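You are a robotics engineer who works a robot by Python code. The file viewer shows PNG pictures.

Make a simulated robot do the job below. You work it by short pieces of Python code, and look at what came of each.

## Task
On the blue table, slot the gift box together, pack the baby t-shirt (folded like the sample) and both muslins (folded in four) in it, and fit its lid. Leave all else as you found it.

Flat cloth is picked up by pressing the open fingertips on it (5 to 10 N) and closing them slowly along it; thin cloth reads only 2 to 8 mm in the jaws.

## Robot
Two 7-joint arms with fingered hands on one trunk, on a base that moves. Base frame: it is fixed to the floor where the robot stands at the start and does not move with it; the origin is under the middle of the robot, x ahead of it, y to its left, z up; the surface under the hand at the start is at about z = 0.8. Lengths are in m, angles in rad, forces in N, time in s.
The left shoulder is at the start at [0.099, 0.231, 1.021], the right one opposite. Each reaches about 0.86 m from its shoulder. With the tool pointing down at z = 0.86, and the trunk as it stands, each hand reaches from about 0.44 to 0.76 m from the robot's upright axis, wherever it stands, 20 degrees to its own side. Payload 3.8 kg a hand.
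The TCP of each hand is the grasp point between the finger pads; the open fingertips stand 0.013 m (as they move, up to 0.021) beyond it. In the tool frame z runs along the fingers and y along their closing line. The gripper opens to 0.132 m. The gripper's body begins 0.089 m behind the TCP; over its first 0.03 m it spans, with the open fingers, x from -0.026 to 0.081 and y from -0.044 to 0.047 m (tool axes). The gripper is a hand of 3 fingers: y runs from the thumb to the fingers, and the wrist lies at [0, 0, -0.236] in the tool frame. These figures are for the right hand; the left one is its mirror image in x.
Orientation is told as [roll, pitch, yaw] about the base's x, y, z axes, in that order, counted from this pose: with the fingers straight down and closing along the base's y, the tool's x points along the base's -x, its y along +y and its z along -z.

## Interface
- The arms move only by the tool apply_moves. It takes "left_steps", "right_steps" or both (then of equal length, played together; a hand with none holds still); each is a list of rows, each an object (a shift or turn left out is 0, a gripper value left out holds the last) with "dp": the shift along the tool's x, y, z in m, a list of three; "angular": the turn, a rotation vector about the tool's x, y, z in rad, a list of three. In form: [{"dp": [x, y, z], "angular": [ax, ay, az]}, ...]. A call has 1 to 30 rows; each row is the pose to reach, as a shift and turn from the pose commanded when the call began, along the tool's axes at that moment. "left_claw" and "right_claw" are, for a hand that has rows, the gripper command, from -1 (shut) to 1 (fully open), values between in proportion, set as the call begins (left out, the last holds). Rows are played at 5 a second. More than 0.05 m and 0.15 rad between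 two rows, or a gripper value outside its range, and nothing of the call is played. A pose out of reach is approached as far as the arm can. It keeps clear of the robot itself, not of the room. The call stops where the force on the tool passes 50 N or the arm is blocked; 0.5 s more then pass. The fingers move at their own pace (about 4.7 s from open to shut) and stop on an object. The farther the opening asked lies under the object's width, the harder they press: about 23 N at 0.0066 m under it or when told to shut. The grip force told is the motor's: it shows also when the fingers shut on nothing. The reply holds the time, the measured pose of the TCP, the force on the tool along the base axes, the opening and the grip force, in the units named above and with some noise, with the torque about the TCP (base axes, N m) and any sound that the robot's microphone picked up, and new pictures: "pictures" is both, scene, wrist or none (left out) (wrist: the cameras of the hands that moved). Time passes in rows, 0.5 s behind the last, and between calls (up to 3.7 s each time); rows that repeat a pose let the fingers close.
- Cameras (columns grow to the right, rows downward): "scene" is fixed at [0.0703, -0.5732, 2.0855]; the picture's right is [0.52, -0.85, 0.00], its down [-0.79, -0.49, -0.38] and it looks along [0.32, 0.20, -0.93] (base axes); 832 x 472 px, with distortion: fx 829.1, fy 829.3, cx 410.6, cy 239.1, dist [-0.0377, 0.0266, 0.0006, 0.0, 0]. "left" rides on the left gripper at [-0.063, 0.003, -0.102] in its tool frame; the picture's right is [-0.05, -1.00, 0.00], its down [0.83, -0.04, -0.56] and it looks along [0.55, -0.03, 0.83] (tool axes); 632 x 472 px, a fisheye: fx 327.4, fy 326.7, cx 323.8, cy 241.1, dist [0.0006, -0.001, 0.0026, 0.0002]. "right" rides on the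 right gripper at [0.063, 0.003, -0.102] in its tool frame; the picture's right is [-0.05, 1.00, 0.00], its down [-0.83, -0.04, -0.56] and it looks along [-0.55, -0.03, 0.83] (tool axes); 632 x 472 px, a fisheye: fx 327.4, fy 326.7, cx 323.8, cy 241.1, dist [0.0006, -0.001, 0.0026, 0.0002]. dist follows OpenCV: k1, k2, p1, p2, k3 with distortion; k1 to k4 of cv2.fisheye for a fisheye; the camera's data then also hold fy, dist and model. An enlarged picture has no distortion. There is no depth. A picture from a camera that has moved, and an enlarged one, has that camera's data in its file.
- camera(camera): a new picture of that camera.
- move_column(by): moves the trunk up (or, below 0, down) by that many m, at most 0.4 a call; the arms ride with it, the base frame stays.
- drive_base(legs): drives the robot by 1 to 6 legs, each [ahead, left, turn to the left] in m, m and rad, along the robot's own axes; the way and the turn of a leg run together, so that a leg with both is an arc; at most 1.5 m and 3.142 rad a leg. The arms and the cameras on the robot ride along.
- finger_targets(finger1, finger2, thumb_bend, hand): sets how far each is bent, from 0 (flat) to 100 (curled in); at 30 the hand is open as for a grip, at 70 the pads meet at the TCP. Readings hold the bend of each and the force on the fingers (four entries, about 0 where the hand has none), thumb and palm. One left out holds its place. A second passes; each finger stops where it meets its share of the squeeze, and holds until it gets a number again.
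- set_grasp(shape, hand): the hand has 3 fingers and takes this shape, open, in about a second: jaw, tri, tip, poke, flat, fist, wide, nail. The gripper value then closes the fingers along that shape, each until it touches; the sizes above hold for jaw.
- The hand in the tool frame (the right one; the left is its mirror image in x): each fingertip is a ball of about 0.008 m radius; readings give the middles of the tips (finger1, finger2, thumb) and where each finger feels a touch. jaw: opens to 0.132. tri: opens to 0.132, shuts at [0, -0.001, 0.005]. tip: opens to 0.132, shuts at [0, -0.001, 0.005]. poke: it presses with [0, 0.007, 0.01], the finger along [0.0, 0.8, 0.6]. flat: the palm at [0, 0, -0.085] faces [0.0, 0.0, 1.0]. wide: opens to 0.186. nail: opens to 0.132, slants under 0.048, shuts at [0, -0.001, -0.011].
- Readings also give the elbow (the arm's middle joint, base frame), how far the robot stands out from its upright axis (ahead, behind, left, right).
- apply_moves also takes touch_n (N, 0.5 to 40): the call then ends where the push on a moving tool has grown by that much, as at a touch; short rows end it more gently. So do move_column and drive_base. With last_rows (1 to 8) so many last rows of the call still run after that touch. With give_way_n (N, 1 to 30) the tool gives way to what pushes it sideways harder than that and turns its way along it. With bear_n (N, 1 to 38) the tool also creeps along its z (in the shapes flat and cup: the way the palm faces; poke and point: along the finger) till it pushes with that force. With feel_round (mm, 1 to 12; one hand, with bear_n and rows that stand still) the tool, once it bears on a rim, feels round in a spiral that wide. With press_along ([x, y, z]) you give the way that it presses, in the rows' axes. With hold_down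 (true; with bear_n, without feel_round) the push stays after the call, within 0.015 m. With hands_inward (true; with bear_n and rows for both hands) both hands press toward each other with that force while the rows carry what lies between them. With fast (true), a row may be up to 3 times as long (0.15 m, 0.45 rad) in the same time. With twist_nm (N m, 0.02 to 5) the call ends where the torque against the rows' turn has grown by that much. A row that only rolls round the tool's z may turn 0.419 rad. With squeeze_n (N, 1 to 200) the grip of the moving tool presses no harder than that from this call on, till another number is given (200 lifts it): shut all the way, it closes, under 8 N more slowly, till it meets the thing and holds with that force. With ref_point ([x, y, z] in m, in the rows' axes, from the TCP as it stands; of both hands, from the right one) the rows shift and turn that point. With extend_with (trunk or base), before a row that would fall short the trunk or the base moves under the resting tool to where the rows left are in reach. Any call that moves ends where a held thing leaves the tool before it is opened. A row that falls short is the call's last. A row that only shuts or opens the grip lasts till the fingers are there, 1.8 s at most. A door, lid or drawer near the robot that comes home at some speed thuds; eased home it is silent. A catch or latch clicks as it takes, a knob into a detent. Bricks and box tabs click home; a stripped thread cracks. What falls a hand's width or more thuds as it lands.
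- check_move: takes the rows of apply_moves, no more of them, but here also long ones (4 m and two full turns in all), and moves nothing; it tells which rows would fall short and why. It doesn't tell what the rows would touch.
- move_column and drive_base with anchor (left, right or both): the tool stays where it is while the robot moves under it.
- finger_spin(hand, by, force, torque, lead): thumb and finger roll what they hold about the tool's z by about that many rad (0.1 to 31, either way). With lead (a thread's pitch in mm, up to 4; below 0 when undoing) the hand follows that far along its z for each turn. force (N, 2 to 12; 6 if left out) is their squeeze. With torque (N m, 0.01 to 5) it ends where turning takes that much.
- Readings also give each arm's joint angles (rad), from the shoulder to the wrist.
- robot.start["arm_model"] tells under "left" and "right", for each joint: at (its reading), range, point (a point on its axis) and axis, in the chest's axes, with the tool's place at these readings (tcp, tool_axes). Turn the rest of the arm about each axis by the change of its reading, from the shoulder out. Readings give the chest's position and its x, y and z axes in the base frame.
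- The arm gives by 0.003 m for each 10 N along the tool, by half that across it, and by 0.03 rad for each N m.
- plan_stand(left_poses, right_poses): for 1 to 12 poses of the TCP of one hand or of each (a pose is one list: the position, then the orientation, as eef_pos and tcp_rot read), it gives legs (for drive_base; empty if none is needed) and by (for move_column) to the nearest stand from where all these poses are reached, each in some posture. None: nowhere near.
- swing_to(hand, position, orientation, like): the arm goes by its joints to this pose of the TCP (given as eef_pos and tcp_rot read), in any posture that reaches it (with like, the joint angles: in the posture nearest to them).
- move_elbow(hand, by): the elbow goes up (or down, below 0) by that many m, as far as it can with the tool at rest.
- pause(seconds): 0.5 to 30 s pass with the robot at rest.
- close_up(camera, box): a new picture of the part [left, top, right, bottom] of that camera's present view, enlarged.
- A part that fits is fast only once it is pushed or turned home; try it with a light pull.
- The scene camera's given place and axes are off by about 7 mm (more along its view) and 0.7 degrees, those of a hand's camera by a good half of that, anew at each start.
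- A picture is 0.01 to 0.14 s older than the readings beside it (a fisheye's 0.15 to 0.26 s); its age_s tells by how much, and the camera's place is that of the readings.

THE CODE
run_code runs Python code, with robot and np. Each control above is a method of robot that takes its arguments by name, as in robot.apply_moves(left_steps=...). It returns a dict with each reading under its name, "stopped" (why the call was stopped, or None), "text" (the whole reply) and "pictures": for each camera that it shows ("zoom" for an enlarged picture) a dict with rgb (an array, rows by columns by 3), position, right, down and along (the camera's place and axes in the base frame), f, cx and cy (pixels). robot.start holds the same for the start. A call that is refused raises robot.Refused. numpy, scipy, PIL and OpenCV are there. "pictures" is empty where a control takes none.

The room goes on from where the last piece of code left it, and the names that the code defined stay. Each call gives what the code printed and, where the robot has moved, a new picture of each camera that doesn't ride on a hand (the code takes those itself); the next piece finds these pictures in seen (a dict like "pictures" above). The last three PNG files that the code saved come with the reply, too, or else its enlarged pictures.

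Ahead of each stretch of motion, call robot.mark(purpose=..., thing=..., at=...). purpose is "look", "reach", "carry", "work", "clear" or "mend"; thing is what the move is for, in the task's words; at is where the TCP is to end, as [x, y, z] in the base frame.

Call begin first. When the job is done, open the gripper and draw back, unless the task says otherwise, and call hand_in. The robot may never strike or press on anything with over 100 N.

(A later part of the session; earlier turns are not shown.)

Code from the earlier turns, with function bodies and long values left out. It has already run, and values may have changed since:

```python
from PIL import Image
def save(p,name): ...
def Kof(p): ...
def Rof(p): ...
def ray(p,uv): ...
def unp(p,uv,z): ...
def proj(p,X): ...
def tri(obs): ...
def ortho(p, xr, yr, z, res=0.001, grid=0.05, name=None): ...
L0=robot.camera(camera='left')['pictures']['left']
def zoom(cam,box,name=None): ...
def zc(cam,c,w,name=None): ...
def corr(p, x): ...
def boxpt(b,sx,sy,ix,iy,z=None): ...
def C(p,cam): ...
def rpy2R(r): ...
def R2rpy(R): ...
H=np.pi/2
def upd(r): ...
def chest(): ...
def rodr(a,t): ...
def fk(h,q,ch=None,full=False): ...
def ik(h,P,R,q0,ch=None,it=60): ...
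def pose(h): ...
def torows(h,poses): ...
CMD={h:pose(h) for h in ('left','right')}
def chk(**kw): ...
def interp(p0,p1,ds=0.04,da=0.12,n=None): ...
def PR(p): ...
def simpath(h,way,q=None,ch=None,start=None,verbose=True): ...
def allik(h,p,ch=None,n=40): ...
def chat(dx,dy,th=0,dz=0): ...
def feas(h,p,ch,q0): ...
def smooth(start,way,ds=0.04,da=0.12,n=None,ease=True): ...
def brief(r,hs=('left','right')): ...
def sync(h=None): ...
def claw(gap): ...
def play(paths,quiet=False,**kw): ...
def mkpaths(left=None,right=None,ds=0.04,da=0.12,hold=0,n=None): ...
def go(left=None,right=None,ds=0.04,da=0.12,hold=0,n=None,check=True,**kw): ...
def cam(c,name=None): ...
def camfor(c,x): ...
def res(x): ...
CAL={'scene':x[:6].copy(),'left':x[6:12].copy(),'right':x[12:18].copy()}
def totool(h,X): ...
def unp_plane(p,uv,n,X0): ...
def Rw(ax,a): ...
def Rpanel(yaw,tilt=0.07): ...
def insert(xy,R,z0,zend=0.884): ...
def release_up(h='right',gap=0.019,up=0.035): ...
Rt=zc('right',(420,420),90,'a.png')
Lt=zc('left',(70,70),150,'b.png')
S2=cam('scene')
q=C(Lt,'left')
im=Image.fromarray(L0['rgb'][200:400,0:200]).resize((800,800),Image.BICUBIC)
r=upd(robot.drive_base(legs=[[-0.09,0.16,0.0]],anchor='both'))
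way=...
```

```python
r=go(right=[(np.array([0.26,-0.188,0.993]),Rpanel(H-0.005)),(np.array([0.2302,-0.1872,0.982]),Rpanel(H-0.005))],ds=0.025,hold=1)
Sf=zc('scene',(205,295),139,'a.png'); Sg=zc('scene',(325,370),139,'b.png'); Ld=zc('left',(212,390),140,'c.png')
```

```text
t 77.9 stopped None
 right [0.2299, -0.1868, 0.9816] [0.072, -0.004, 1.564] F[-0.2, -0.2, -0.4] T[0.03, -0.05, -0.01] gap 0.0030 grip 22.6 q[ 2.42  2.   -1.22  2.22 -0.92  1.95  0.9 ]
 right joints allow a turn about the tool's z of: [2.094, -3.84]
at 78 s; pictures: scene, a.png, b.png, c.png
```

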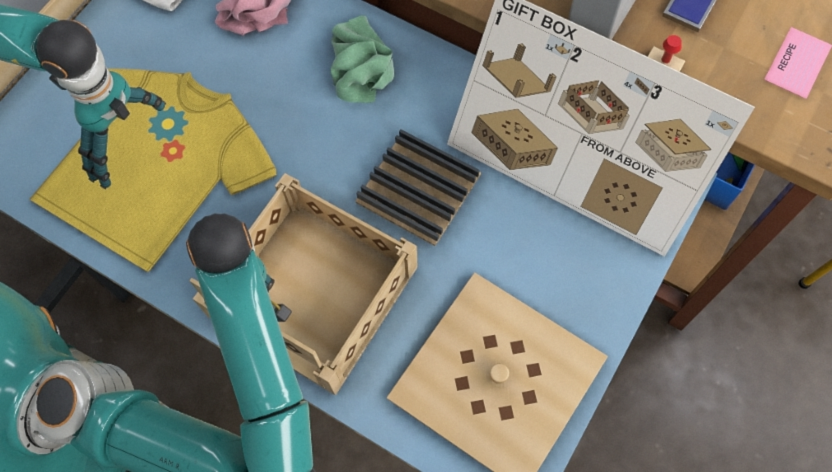

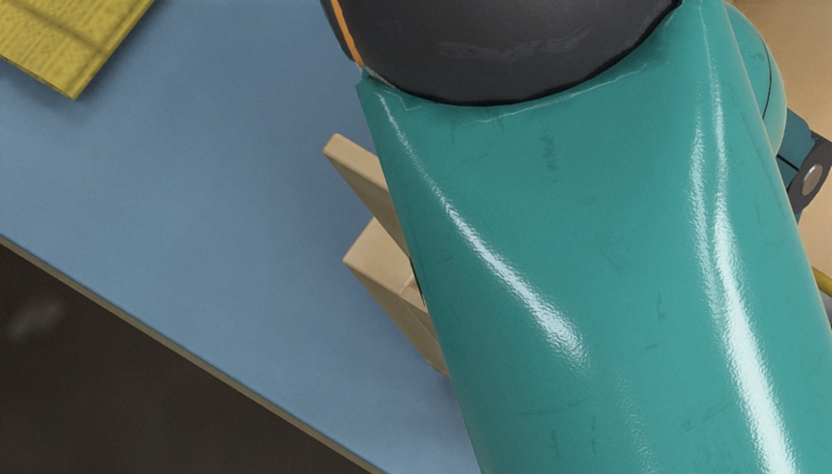

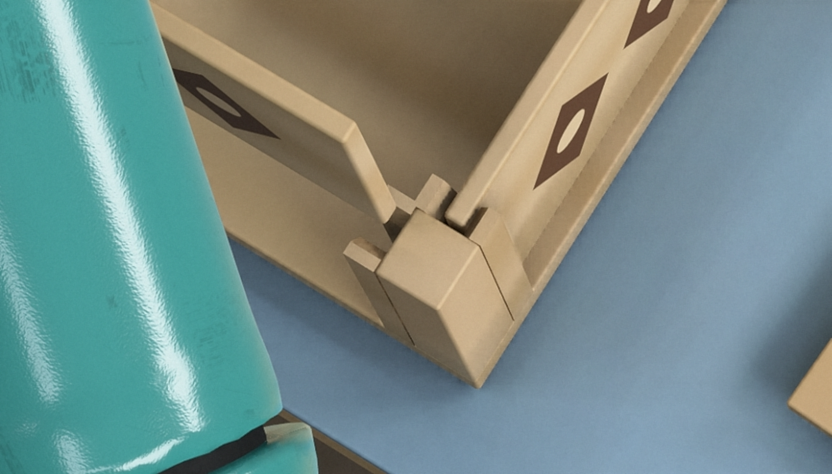

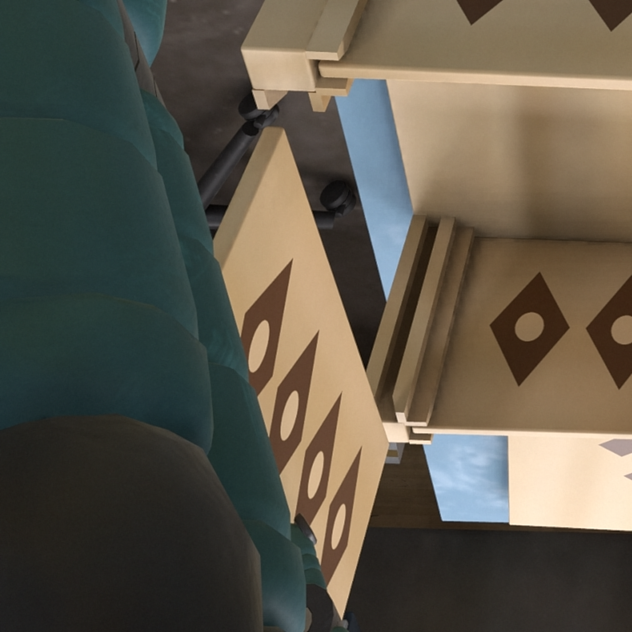

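```python
qD=C(Ld,'left'); qF=C(Sf,'scene'); qG=C(Sg,'scene')
b,e=tri([(qD,(389,441)),(qG,(396,206))]); print('panel corner (+x face, right)',b,e)
a2,e=tri([(qD,(408,426)),(qG,(417,208))]); print('core x+y+',a2,e)
for zb in (0.9115,):
    print('right: bottom',unp(qG,[(396,206),(385,224)],zb),'top',unp(qG,[(356,122),(343,143)],zb+0.083),'core',unp(qG,[(417,208),(376,272)],0.9015))
    print('left top',unp(qF,[(337,133),(323,151)],zb+0.083),'core x-y+',unp(qF,[(342,260)],0.9015),'x-y-',unp(qF,[(398,294)],0.9015))
    print('leftcam bottom',unp(qD,[(266,128),(284,128),(389,441)],zb),'core',unp(qD,[(252,91),(316,92)],0.9015),'fins',unp(qD,[(258,109),(324,111)],0.9015))
```

```text
panel corner (+x face, right) [ 0.2317 -0.291   0.9103] [0.0016670746208551997, 0.0016670746208551162]
core x+y+ [ 0.2359 -0.2943  0.9032] [0.0006686124349814776, 0.0006686124349815028]
right: bottom [[ 0.2332 -0.2918  0.9115]
 [ 0.2281 -0.2919  0.9115]] top [[ 0.2331 -0.293   0.9945]
 [ 0.2275 -0.2931  0.9945]] core [[ 0.2368 -0.2941  0.9015]
 [ 0.2184 -0.2941  0.9015]]
left top [[ 0.2328 -0.0826  0.9945]
 [ 0.2275 -0.0824  0.9945]] core x-y+ [[ 0.2199 -0.0629  0.9015]] x-y- [[ 0.2198 -0.0806  0.9015]]
leftcam bottom [[ 0.2244 -0.0845  0.9115]
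 [ 0.2297 -0.0842  0.9115]
 [ 0.231  -0.2873  0.9115]] core [[ 0.2171 -0.0812  0.9015]
 [ 0.2361 -0.0806  0.9015]] fins [[ 0.217  -0.0898  0.9015]
 [ 0.2368 -0.0896  0.9015]]
at 78 s; pictures: none, as the robot has not moved
```

```python
sync('right')
robot.mark(purpose='work',thing='gift box panel',at=[0.228,-0.1875,0.887])
r=insert((0.2281,-0.1875),Rpanel(1.555,0.07),0.9816)
Se=zc('scene',(300,300),330,'c.png'); Lc=zc('left',(260,370),200,'b.png')
```

```text
t 82.7 stopped stopped in row 16 (right hand): the force on the tool changed by as much as was asked; the commanded pose now lies on the row's line, as far along as the tool got
 right [0.2284, -0.1873, 0.8871] [0.067, 0.005, 1.557] F[-0.2, 2.6, 0.8] T[-0.05, -0.01, -0.01] gap 0.0033 grip 22.8 q[ 2.33  2.09 -1.45  2.41 -1.13  1.68  0.85]
 right joints allow a turn about the tool's z of: [2.094, -3.84]
 stopped in row 16 (right hand): the force on the tool changed by as much as was asked; the commanded pose now lies on the row's line, as far along as the tool got
at 83 s; pictures: scene, c.png, b.png
```

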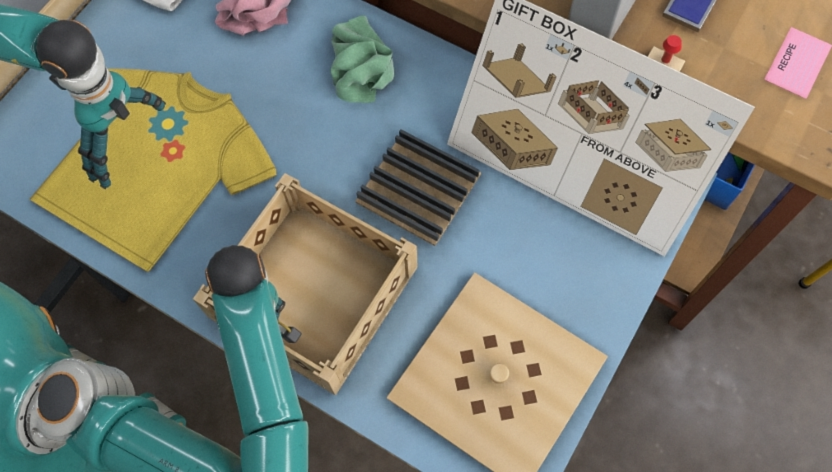

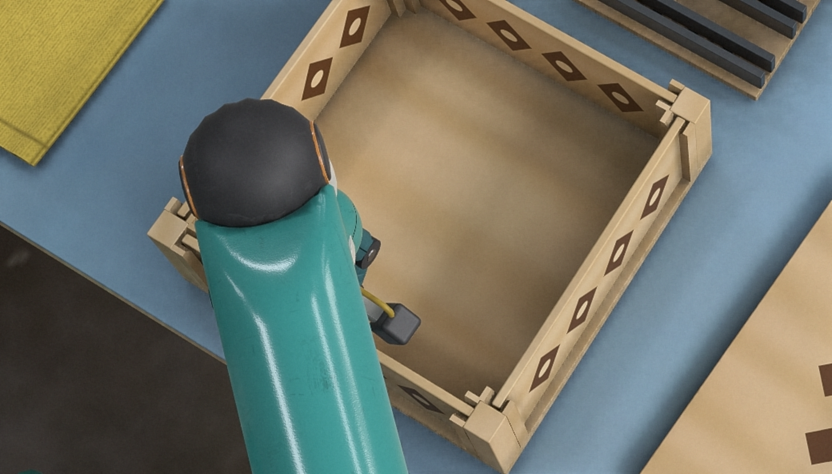

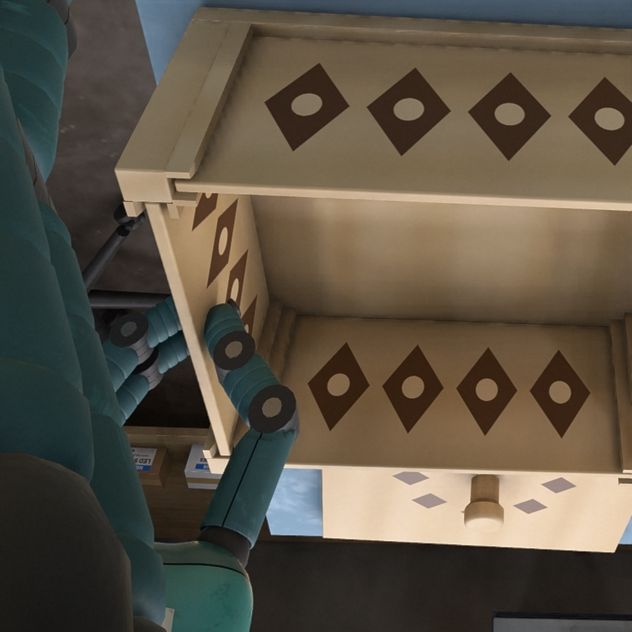

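```python
robot.mark(purpose='clear',thing='gift box panel',at=[0.228,-0.187,0.925])
release_up(up=0.04); sync()
robot.mark(purpose='reach',thing='baby t-shirt',at=[0.53,0.105,0.825])
Lw=[[0.40,0.25,0.99,0,0,H],[0.50,0.301,0.95,0,0,H]]
Rw_=[[0.27,-0.15,0.95,0,0,H],[0.42,0.02,0.96,0,0,H],[0.50,0.10,0.95,0,0,H]]
simpath('left',Lw+[[0.528,0.301,0.822,0,0,H]]); simpath('right',Rw_+[[0.528,0.105,0.822,0,0,H]])
r=go(left=Lw,right=Rw_,ds=0.035,hold=1,left_claw=claw(0.036),right_claw=claw(0.036))
R5=cam('right','a.png'); L5=cam('left','b.png')
```

```text
t 85.0 stopped None
 right [0.2281, -0.1887, 0.927] [0.066, 0.003, 1.555] F[0.0, 0.1, 0.2] T[-0.03, 0.0, 0.0] gap 0.0191 grip 0.1 q[ 2.37  2.07 -1.35  2.34 -1.03  1.8   0.86]
 right joints allow a turn about the tool's z of: [2.094, -3.84]
[0.4  0.25 0.99] [ 2.64  1.04 -1.56  1.66 -1.03  1.65  1.17] err 0.0000 max 0.0000 elbow [0.26 0.51 1.19]
[0.5   0.301 0.95 ] [ 2.54  0.99 -1.68  1.33 -1.11  1.62  0.84] err 0.0000 max 0.0000 elbow [0.28 0.5  1.16]
[0.528 0.301 0.822] [ 2.33  0.93 -1.73  1.33 -1.22  1.4   0.82] err 0.0000 max 0.0000 elbow [0.31 0.5  1.1 ]
[ 0.27 -0.15  0.95] [ 2.4   1.88 -1.31  2.27 -1.04  1.78  0.97] err 0.0000 max 0.0000 elbow [ 0.09 -0.37  1.11]
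[0.42 0.02 0.96] [ 2.41  1.15 -1.36  1.7  -1.18  1.74  1.12] err 0.0000 max 0.0000 elbow [ 0.27 -0.23  1.14]
[0.5  0.1  0.95] [ 2.41  0.79 -1.4   1.22 -1.27  1.74  0.98] err 0.0000 max 0.0000 elbow [ 0.31 -0.13  1.13]
[0.528 0.105 0.822] [ 2.16  0.72 -1.36  1.2  -1.46  1.6   0.96] err 0.0000 max 0.0000 elbow [ 0.33 -0.12  1.05]
t 88.2 stopped None
 left [0.4999, 0.3014, 0.95] [0.0, 0.004, 1.569] F[-0.3, -0.3, -0.1] T[0.05, -0.04, 0.0] gap 0.0353 grip 0.1 q[ 2.46  1.   -1.53  1.33 -1.19  1.68  0.86]
 right [0.5, 0.1007, 0.948] [0.009, 0.002, 1.574] F[0.0, -0.1, 0.3] T[0.01, -0.02, -0.01] gap 0.0353 grip 0.1 q[ 2.42  0.79 -1.43  1.2  -1.25  1.73  0.96]
 left joints allow a turn about the tool's z of: [3.84, -2.269]
 right joints allow a turn about the tool's z of: [2.094, -4.014]
at 88 s; pictures: scene, a.png, b.png
```

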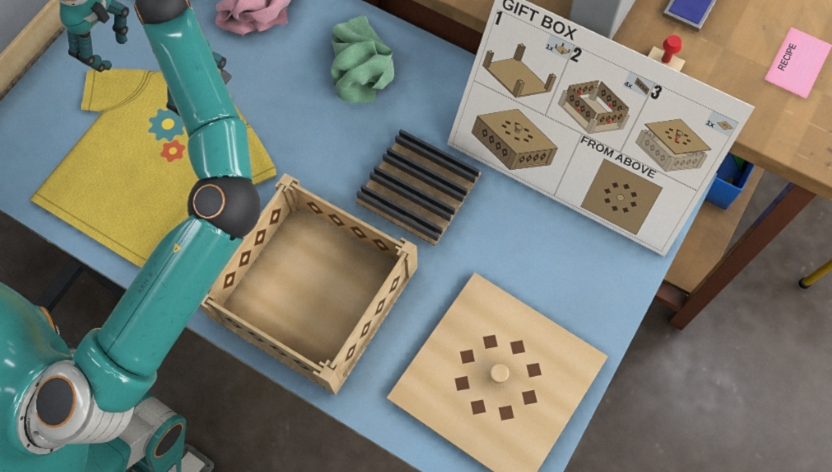

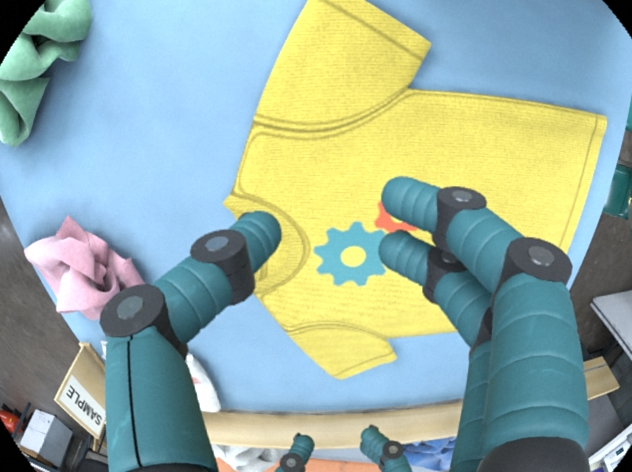

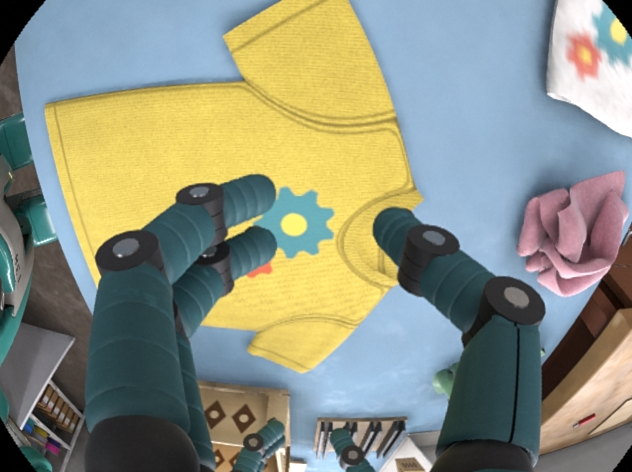

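```python
Ls=zoom('left',[520,10,632,130],'a.png')
Lp=zc('left',(572,232),115,'b.png')
ZT=0.807
ortho(C(Ls,'left'),(0.62,0.92),(0.30,0.58),ZT+0.025,res=0.0005,grid=0.05,name='c.png')
```

```text
at 88 s; pictures: a.png, b.png, c.png
```

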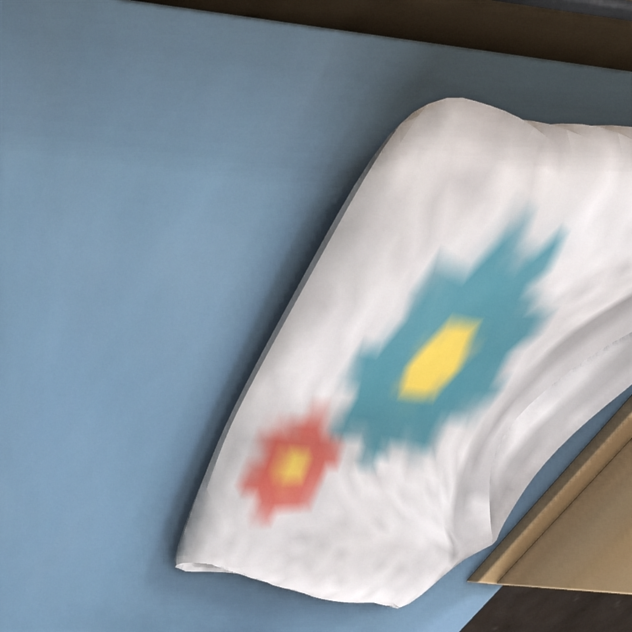

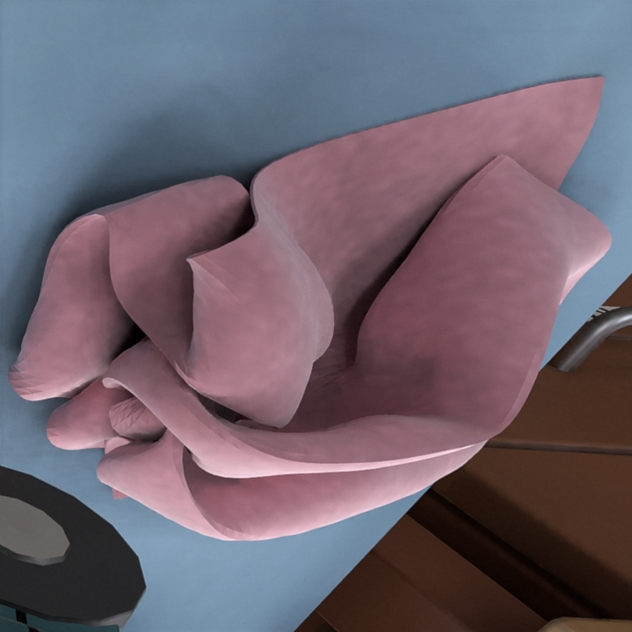

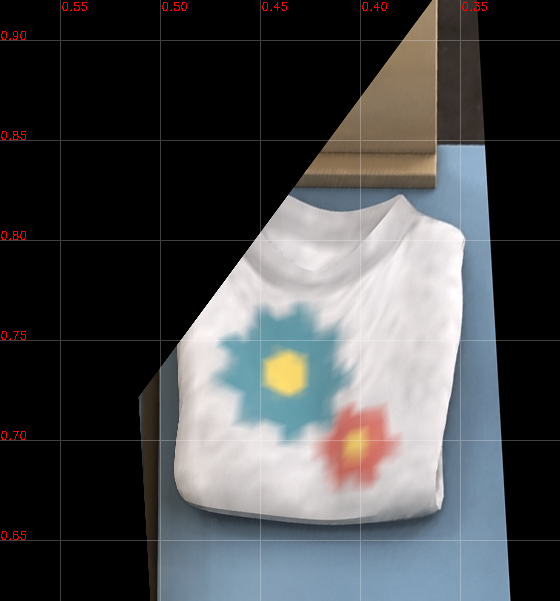

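```python
a=ortho(C(L5,'left'),(0.2,0.65),(-0.05,0.45),ZT+0.003,res=0.0008,grid=0.05)
b=ortho(C(R5,'right'),(0.2,0.65),(-0.05,0.45),ZT+0.003,res=0.0008,grid=0.05)
Image.fromarray(np.hstack([a,b])).save('a.png')
```

```text
at 88 s; pictures: a.png
```

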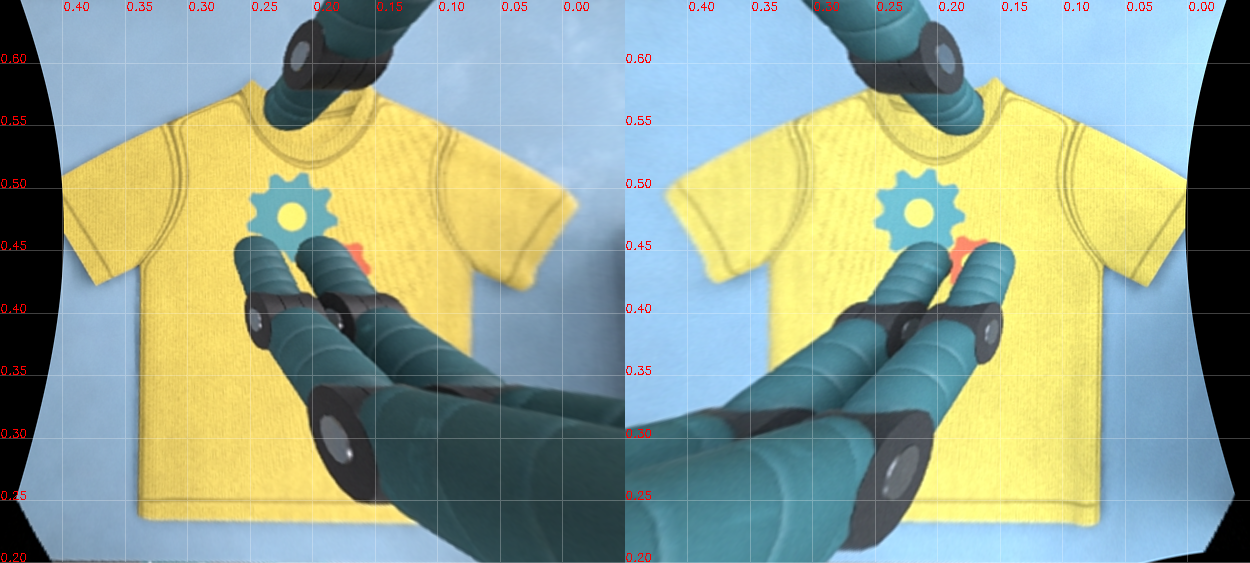

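```python
sync()
r=go(left=[[0.52,0.304,0.87,0,0,H],[0.524,0.304,0.832,0,0,H]],right=[[0.52,0.10,0.87,0,0,H],[0.524,0.10,0.832,0,0,H]],ds=0.03)
sync()
r=play({h:[CMD[h]]*5 for h in ('left','right')},bear_n=7)
for h in ('left','right'): print(r[h+'_fingertips'],r[h+'_finger forces'])
```

```text
t 89.8 stopped None
 left [0.5241, 0.3042, 0.8314] [0.004, -0.004, 1.569] F[0.0, -0.2, -0.1] T[0.04, 0.0, 0.0] gap 0.0353 grip 0.1 q[ 2.28  0.95 -1.6   1.34 -1.29  1.48  0.84]
 right [0.5243, 0.0998, 0.8329] [-0.002, -0.002, 1.574] F[0.0, 0.0, 0.5] T[0.0, -0.01, -0.01] gap 0.0353 grip 0.1 q[ 2.24  0.76 -1.48  1.23 -1.36  1.54  0.95]
 left joints allow a turn about the tool's z of: [3.84, -2.443]
 right joints allow a turn about the tool's z of: [2.094, -3.84]
t 91.3 stopped None
 left [0.524, 0.3045, 0.8176] [0.004, -0.004, 1.571] F[0.2, -0.1, 1.5] T[0.03, 0.04, 0.01] gap 0.0356 grip 0.2 q[ 2.26  0.95 -1.61  1.35 -1.3   1.45  0.85]
 right [0.5242, 0.0996, 0.8188] [-0.002, -0.002, 1.574] F[-0.3, 0.1, 0.5] T[-0.02, -0.07, 0.0] gap 0.0353 grip 0.0 q[ 2.22  0.76 -1.48  1.24 -1.37  1.52  0.96]
 left joints allow a turn about the tool's z of: [3.84, -2.443]
 right joints allow a turn about the tool's z of: [2.094, -3.84]
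[[-0.0122, 0.0261, 0.0048], [0.0114, 0.0261, 0.0055], [-0.0001, -0.0278, 0.0044]] [0.1, 0.0, 0.1, 0.1, 0.0, 0.0]
[[0.0126, 0.0265, 0.0066], [-0.012, 0.0259, 0.0055], [-0.0002, -0.0273, 0.0038]] [0.1, 0.1, 0.0, 0.1, 0.0, 0.0]
at 91 s; pictures: scene
```

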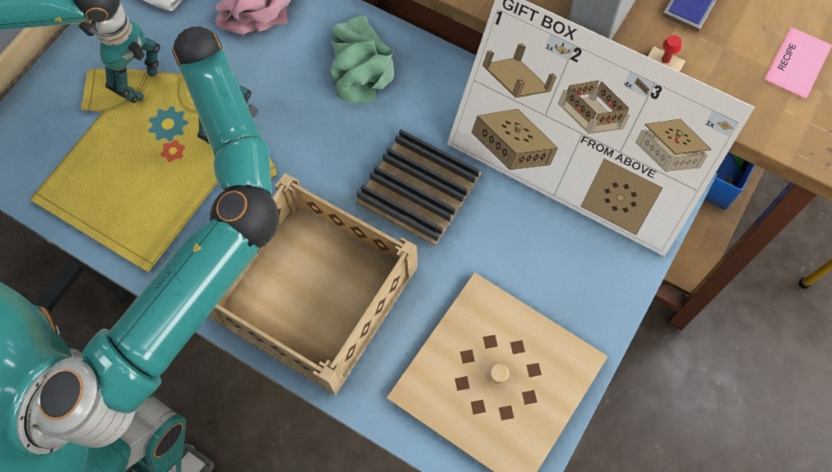

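```python
BOTH=('left','right')
r=play({h:[CMD[h]]*4 for h in BOTH},bear_n=7)
for h in BOTH: print(r[h+'_fingertips'],r[h+'_finger forces'])
if min(r[h+'_force'][2] for h in BOTH)>4.5:
    r=play({h:[CMD[h]]*10 for h in BOTH},bear_n=7,left_claw=-1,right_claw=-1)
    for h in BOTH: print(r[h+'_fingertips'],r[h+'_finger forces'])
R5=cam('right','a.png'); L5=cam('left','b.png')
```

```text
t 92.6 stopped None
 left [0.5236, 0.3045, 0.8165] [0.002, -0.002, 1.571] F[0.3, 0.8, 6.4] T[0.02, 0.15, -0.02] gap 0.0373 grip 0.1 q[ 2.25  0.95 -1.61  1.35 -1.31  1.45  0.85]
 right [0.5238, 0.1, 0.8145] [0.0, -0.004, 1.574] F[-0.6, -0.6, 7.0] T[-0.04, 0.05, 0.01] gap 0.0366 grip 0.2 q[ 2.22  0.75 -1.49  1.23 -1.38  1.51  0.95]
 left joints allow a turn about the tool's z of: [3.84, -2.443]
 right joints allow a turn about the tool's z of: [2.094, -3.84]
[[-0.0122, 0.0261, 0.0048], [0.0114, 0.0261, 0.0055], [-0.0003, -0.0265, 0.0037]] [0.1, 0.0, 0.1, 0.1, 0.0, 0.0]
[[0.0119, 0.0255, 0.0048], [-0.0118, 0.0246, 0.0045], [-0.0002, -0.0273, 0.0038]] [0.0, 0.0, 0.0, 0.0, 0.1, 0.1]
t 97.7 stopped None
 left [0.5234, 0.3033, 0.8172] [0.002, -0.002, 1.569] F[-0.3, -1.3, 6.6] T[0.04, 0.02, 0.0] gap 0.0000 grip 22.5 q[ 2.25  0.95 -1.61  1.35 -1.31  1.45  0.85]
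 right [0.5244, 0.1011, 0.8151] [-0.009, 0.0, 1.569] F[-0.8, 0.9, 7.3] T[0.0, -0.06, 0.0] gap 0.0000 grip 23.2 q[ 2.22  0.75 -1.49  1.24 -1.38  1.51  0.96]
 left joints allow a turn about the tool's z of: [3.84, -2.443]
 right joints allow a turn about the tool's z of: [2.094, -3.84]
[[-0.0111, 0.0074, 0.0047], [0.0127, 0.0092, 0.005], [0.0001, -0.004, 0.0039]] [0.0, 0.0, 0.0, 0.0, 0.1, 0.0]
[[0.0118, 0.005, 0.0042], [-0.0121, 0.0057, 0.0043], [-0.0002, -0.0067, 0.0042]] [0.0, 0.0, 0.0, 0.1, 0.1, 0.0]
at 98 s; pictures: scene, a.png, b.png
```

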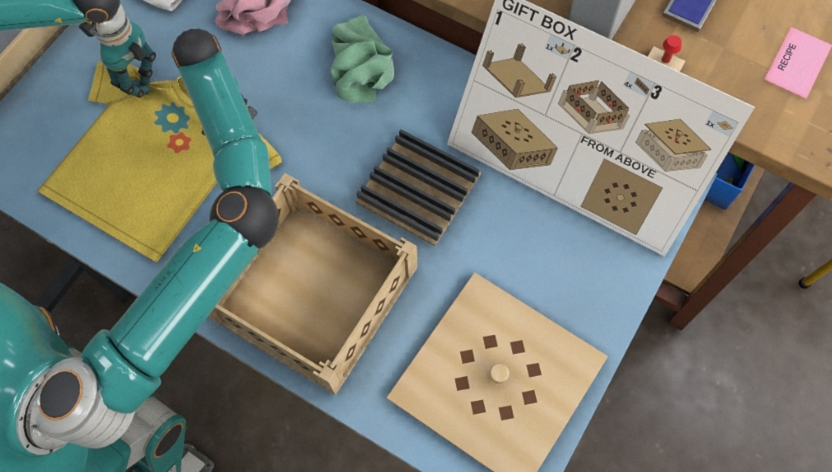

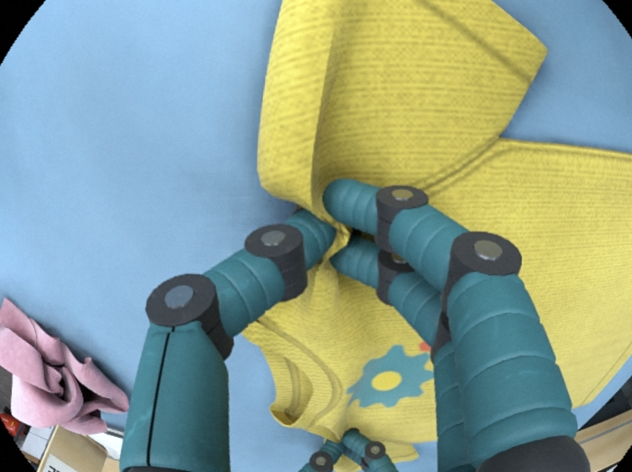

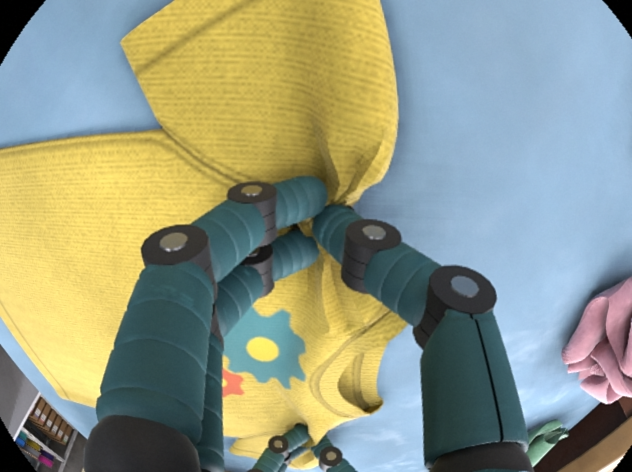

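```python
ZT=0.802
def T(x,y,z,yaw=H,tilt=0.0,lean=0.0):
    # tilt>0: fingers point toward +x (base); lean>0: fingers point toward +y
    return (np.array([x,y,z],float),Rw('x',lean)@Rw('y',-tilt)@rpy2R([0,0,yaw]))
def two(pts,yl,yr,**k):
    return [T(x,yl,z,H,t) for x,z,t in pts],[T(x,yr,z,H,t) for x,z,t in pts]
up=[(0.524,0.86,0.0),(0.53,0.95,0.25),(0.56,1.06,0.65),(0.585,1.135,0.85)]
dn=[(0.56,1.085,0.75),(0.47,0.99,0.5),(0.38,0.90,0.25),(0.32,0.84,0.15),(0.29,0.822,0.1)]
Lw,Rw_=two(up+dn,0.304,0.10)
simpath('left',Lw); simpath('right',Rw_)
Lw,Rw_=two(up,0.304,0.10)
robot.mark(purpose='work',thing='baby t-shirt',at=[0.585,0.10,1.135])
r=go(left=Lw,right=Rw_,ds=0.028,da=0.1,hold=2)
R5=cam('right','a.png'); L5=cam('left','b.png')
```

```text
[0.524 0.304 0.86 ] [ 2.32  0.96 -1.6   1.32 -1.26  1.52  0.83] err 0.0000 max 0.0000 elbow [0.3 0.5 1.1]
[0.53  0.304 0.95 ] [ 2.45  1.06 -1.53  1.49 -1.39  1.51  0.95] err 0.0000 max 0.0000 elbow [0.28 0.53 1.14]
[0.56  0.304 1.06 ] [ 2.55  1.13 -1.42  1.6  -1.66  1.47  1.03] err 0.0000 max 0.0000 elbow [0.26 0.54 1.17]
[0.585 0.304 1.135] [ 2.6   1.11 -1.36  1.53 -1.8   1.45  0.99] err 0.0000 max 0.0000 elbow [0.25 0.53 1.18]
[0.56  0.304 1.085] [ 2.57  1.16 -1.4   1.65 -1.73  1.46  1.07] err 0.0000 max 0.0000 elbow [0.25 0.55 1.17]
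[0.47  0.304 0.99 ] [ 2.53  1.25 -1.45  1.94 -1.55  1.49  1.24] err 0.0000 max 0.0000 elbow [0.24 0.58 1.16]
[0.38  0.304 0.9  ] [ 2.46  1.3  -1.52  2.17 -1.41  1.44  1.4 ] err 0.0000 max 0.0000 elbow [0.24 0.59 1.14]
[0.32  0.304 0.84 ] [ 2.4   1.3  -1.58  2.35 -1.44  1.36  1.54] err 0.0000 max 0.0000 elbow [0.24 0.59 1.13]
[0.29  0.304 0.822] [ 2.37  1.3  -1.6   2.43 -1.44  1.33  1.61] err 0.0000 max 0.0000 elbow [0.24 0.6  1.12]
[0.524 0.1   0.86 ] [ 2.3   0.76 -1.49  1.2  -1.32  1.58  0.94] err 0.0000 max 0.0000 elbow [ 0.32 -0.12  1.09]
[0.53 0.1  0.95] [ 2.43  0.86 -1.43  1.38 -1.44  1.57  1.06] err 0.0000 max 0.0000 elbow [ 0.31 -0.14  1.13]
[0.56 0.1  1.06] [ 2.54  0.91 -1.36  1.49 -1.72  1.54  1.13] err 0.0000 max 0.0000 elbow [ 0.29 -0.16  1.17]
[0.585 0.1   1.135] [ 2.59  0.9  -1.31  1.42 -1.87  1.52  1.08] err 0.0000 max 0.0000 elbow [ 0.28 -0.15  1.18]
[0.56  0.1   1.085] [ 2.56  0.93 -1.34  1.54 -1.79  1.53  1.17] err 0.0000 max 0.0000 elbow [ 0.28 -0.16  1.17]
[0.47 0.1  0.99] [ 2.51  1.01 -1.38  1.83 -1.59  1.56  1.38] err 0.0000 max 0.0000 elbow [ 0.28 -0.19  1.16]
[0.38 0.1  0.9 ] [ 2.41  1.03 -1.41  2.06 -1.44  1.51  1.56] err 0.0000 max 0.0000 elbow [ 0.29 -0.2   1.13]
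[0.32 0.1  0.84] [ 2.33  1.01 -1.45  2.23 -1.46  1.44  1.73] err 0.0000 max 0.0000 elbow [ 0.3  -0.2   1.11]
[0.29  0.1   0.822] [ 2.3   0.99 -1.46  2.29 -1.46  1.42  1.8 ] err 0.0000 max 0.0000 elbow [ 0.3  -0.19  1.1 ]
t 100.9 stopped None
 left [0.5843, 0.3044, 1.1309] [-0.855, -0.003, 1.572] F[0.4, -1.3, -0.2] T[0.04, 0.01, 0.02] gap 0.0000 grip 23.4 q[ 2.69  1.13 -1.51  1.55 -1.74  1.37  1.02]
 right [0.586, 0.0992, 1.1308] [-0.845, 0.0, 1.571] F[-0.5, 1.1, 0.2] T[-0.01, -0.01, 0.0] gap 0.0000 grip 22.9 q[ 2.66  0.91 -1.43  1.42 -1.8   1.45  1.1 ]
 left joints allow a turn about the tool's z of: [4.014, -1.92]
 right joints allow a turn about the tool's z of: [1.92, -4.014]
at 102 s; pictures: scene, a.png, b.png
```

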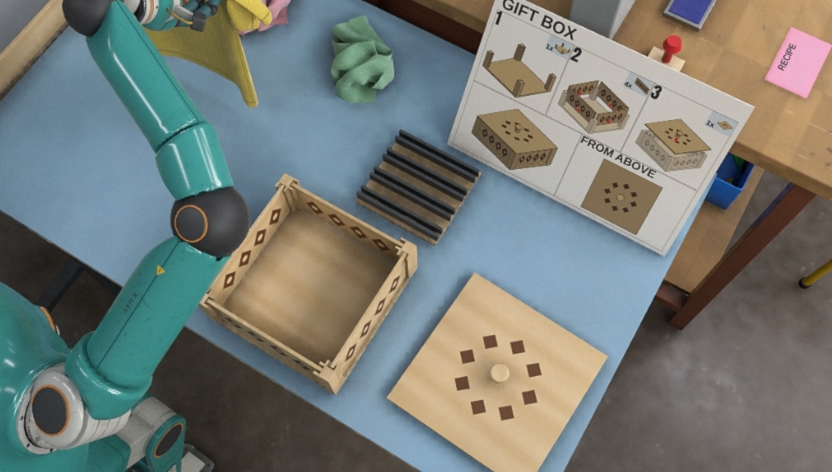

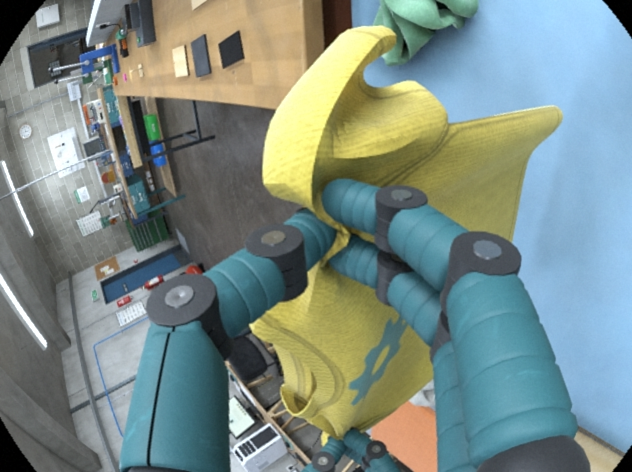

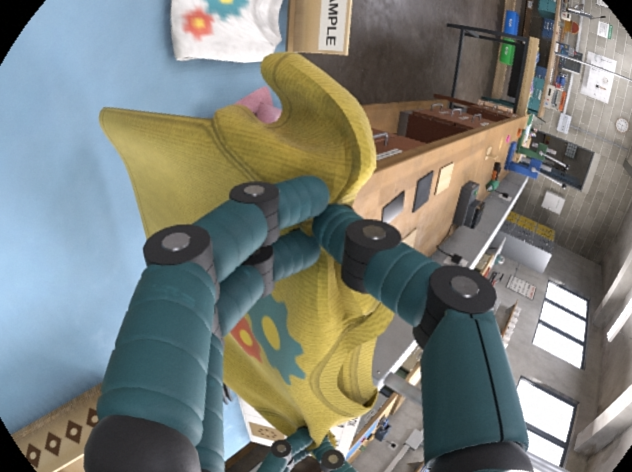

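```python
S=cam('scene')
print(tri([(C(S,'scene'),(256,106)),(C(R5,'right'),(560,112))]))
print(tri([(C(S,'scene'),(160,53)),(C(L5,'left'),(100,112))]))
Ls2=zc('left',(228,40),150,'a.png')
Sz=zc('scene',(210,60),220,'b.png')
ortho(C(Ls2,'left'),(0.62,0.92),(0.30,0.58),ZT+0.025,res=0.0005,grid=0.05,name='c.png')
print(tri([(C(Ls,'left'),(292,466)),(C(L5,'left'),(198,24))]))
```

```text
(array([0.5648, 0.0755, 0.8538]), [0.0044678704764448, 0.004467870476444737])
(array([0.5829, 0.3152, 0.8171]), [0.00474178141138171, 0.0047417814113815135])
(array([0.6997, 0.4019, 0.8301]), [0.000836718389248508, 0.0008367183892482742])
at 102 s; pictures: a.png, b.png, c.png
```

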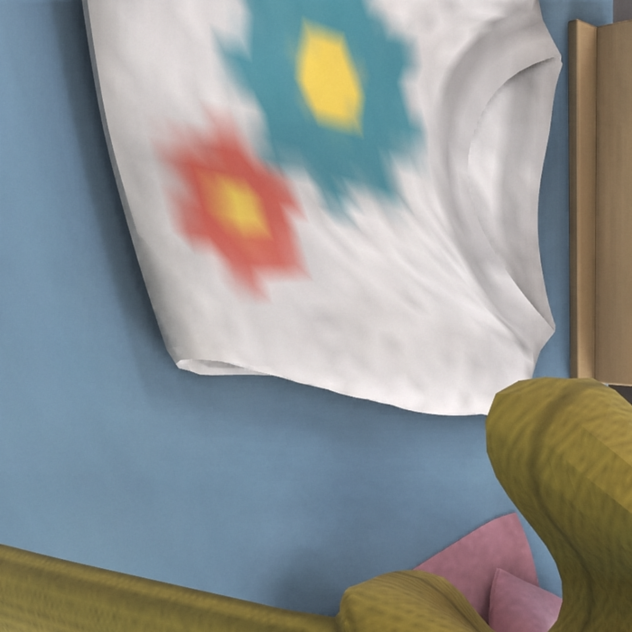

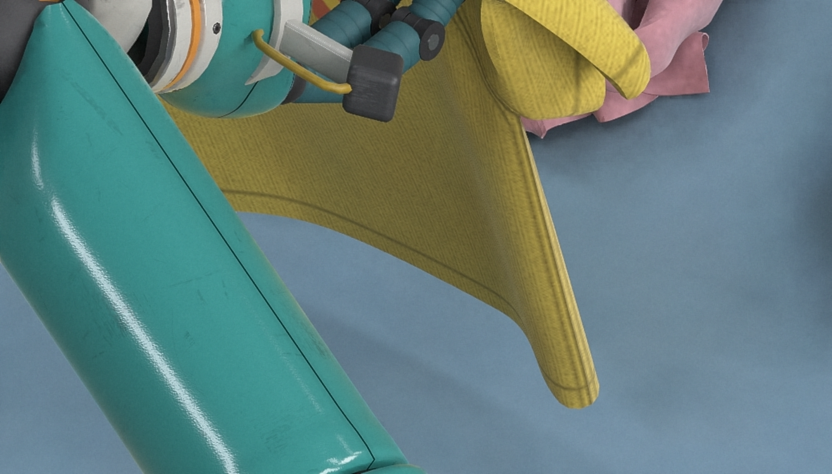

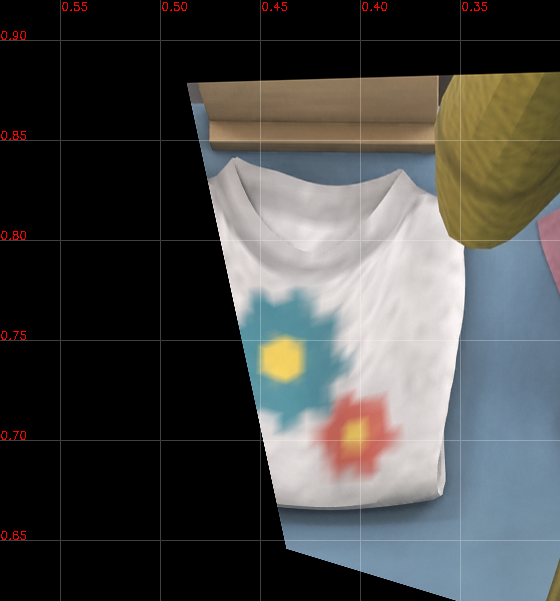

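```python
sync()
dn=[(0.555,1.098,0.78),(0.455,1.0,0.55),(0.36,0.91,0.3),(0.30,0.848,0.15),(0.28,0.826,0.1)]
Lw,Rw_=two(dn,0.304,0.10)
robot.mark(purpose='work',thing='baby t-shirt',at=[0.28,0.10,0.826])
r=go(left=Lw,right=Rw_,ds=0.024,da=0.1,hold=1)
R5=cam('right','a.png'); L5=cam('left','b.png')
```

```text
t 106.5 stopped None
 left [0.2797, 0.3026, 0.8265] [-0.098, 0.002, 1.573] F[0.0, -1.0, 0.3] T[0.02, -0.04, -0.01] gap 0.0000 grip 23.0 q[ 2.41  1.3  -1.62  2.46 -1.42  1.32  1.64]
 right [0.2808, 0.1006, 0.825] [-0.103, -0.002, 1.57] F[-0.1, 0.7, 0.5] T[0.01, -0.05, 0.01] gap 0.0000 grip 23.3 q[ 2.33  0.99 -1.47  2.33 -1.45  1.41  1.83]
 left joints allow a turn about the tool's z of: [4.538, -1.396]
 right joints allow a turn about the tool's z of: [1.222, -4.712]
at 107 s; pictures: scene, a.png, b.png
```

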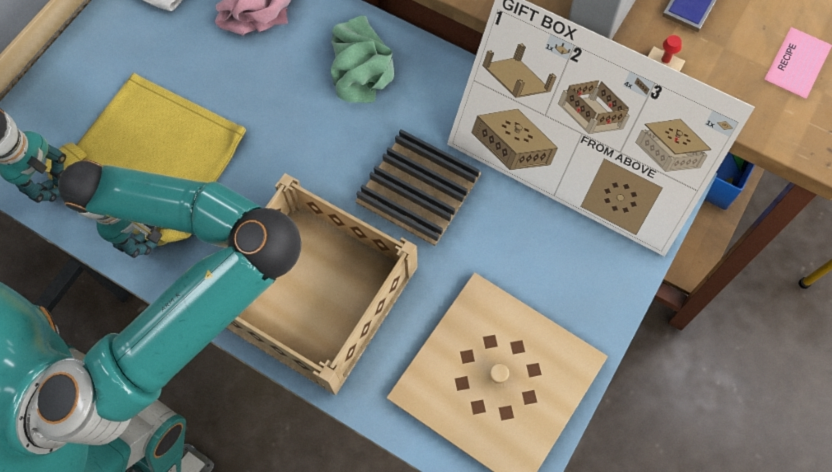

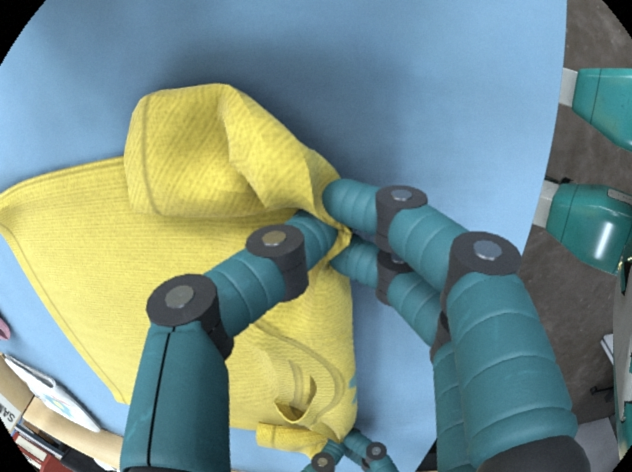

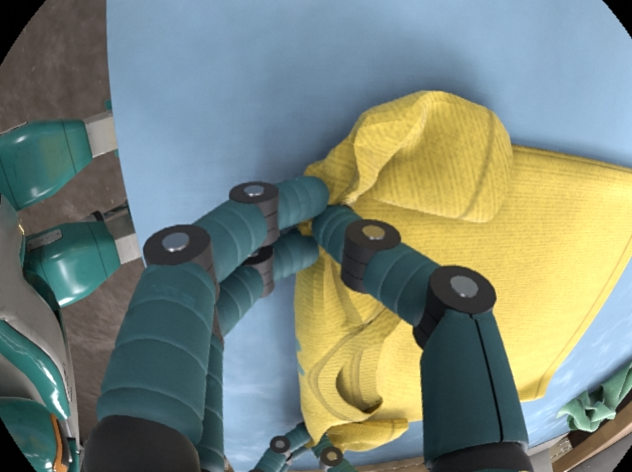

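```python
sync()
robot.mark(purpose='clear',thing='baby t-shirt',at=[0.27,0.08,0.95])
r=play({h:[CMD[h]]*4 for h in BOTH},left_claw=claw(0.034),right_claw=claw(0.034))
r=go(left=[T(0.268,0.304,0.85,H,0.1),T(0.28,0.33,0.96,H,0.0)],right=[T(0.268,0.10,0.85,H,0.1),T(0.28,0.05,0.96,H,0.0)],ds=0.03,hold=1)
R5=cam('right','a.png'); L5=cam('left','b.png')
```

```text
t 108.2 stopped None
 left [0.28, 0.3027, 0.8268] [-0.098, 0.002, 1.573] F[-0.1, -0.2, -0.1] T[0.02, -0.01, 0.0] gap 0.0343 grip 0.1 q[ 2.41  1.3  -1.62  2.46 -1.42  1.32  1.64]
 right [0.281, 0.1003, 0.825] [-0.103, 0.0, 1.57] F[-0.2, -0.1, 0.2] T[0.01, -0.04, 0.0] gap 0.0340 grip 0.1 q[ 2.33  0.99 -1.47  2.33 -1.45  1.41  1.83]
 left joints allow a turn about the tool's z of: [4.538, -1.396]
 right joints allow a turn about the tool's z of: [1.222, -4.712]
t 110.0 stopped None
 left [0.2799, 0.331, 0.9603] [-0.001, -0.002, 1.573] F[0.1, -0.2, -0.3] T[0.04, 0.02, -0.01] gap 0.0343 grip 0.0 q[ 2.63  1.43 -1.46  2.22 -0.97  1.62  1.36]
 right [0.2798, 0.0494, 0.9598] [0.0, 0.002, 1.571] F[0.0, 0.0, 0.0] T[-0.02, 0.0, -0.01] gap 0.0340 grip 0.0 q[ 2.5   1.21 -1.27  2.17 -1.    1.66  1.55]
 left joints allow a turn about the tool's z of: [4.538, -1.745]
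 right joints allow a turn about the tool's z of: [1.571, -4.712]
at 110 s; pictures: scene, a.png, b.png
```

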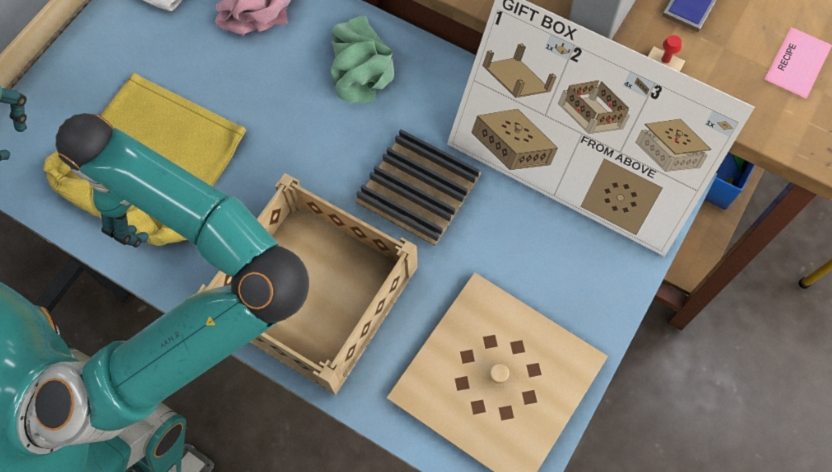

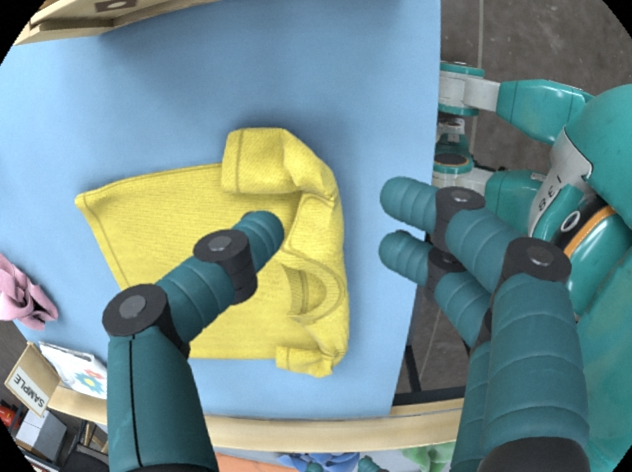

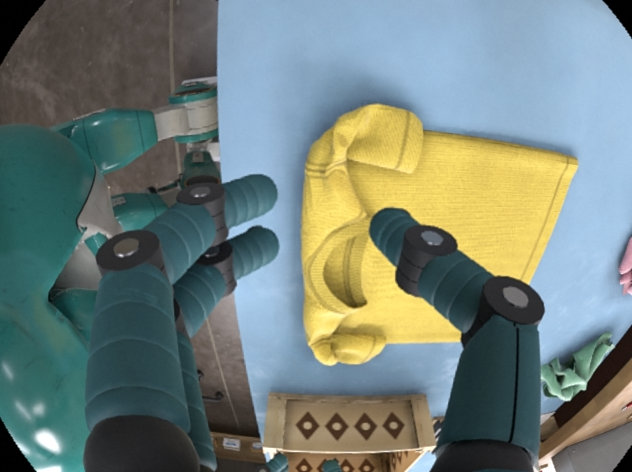

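```python
La=zc('left',(370,230),300,'b.png'); Ra=zc('right',(280,250),290,'c.png')
a=ortho(C(La,'left'),(0.2,0.62),(0.0,0.42),ZT+0.015,res=0.0007,grid=0.05)
b=ortho(C(Ra,'right'),(0.2,0.62),(0.0,0.42),ZT+0.015,res=0.0007,grid=0.05)
Image.fromarray(np.hstack([a,b])).save('a.png')
```

```text
at 110 s; pictures: b.png, c.png, a.png
```

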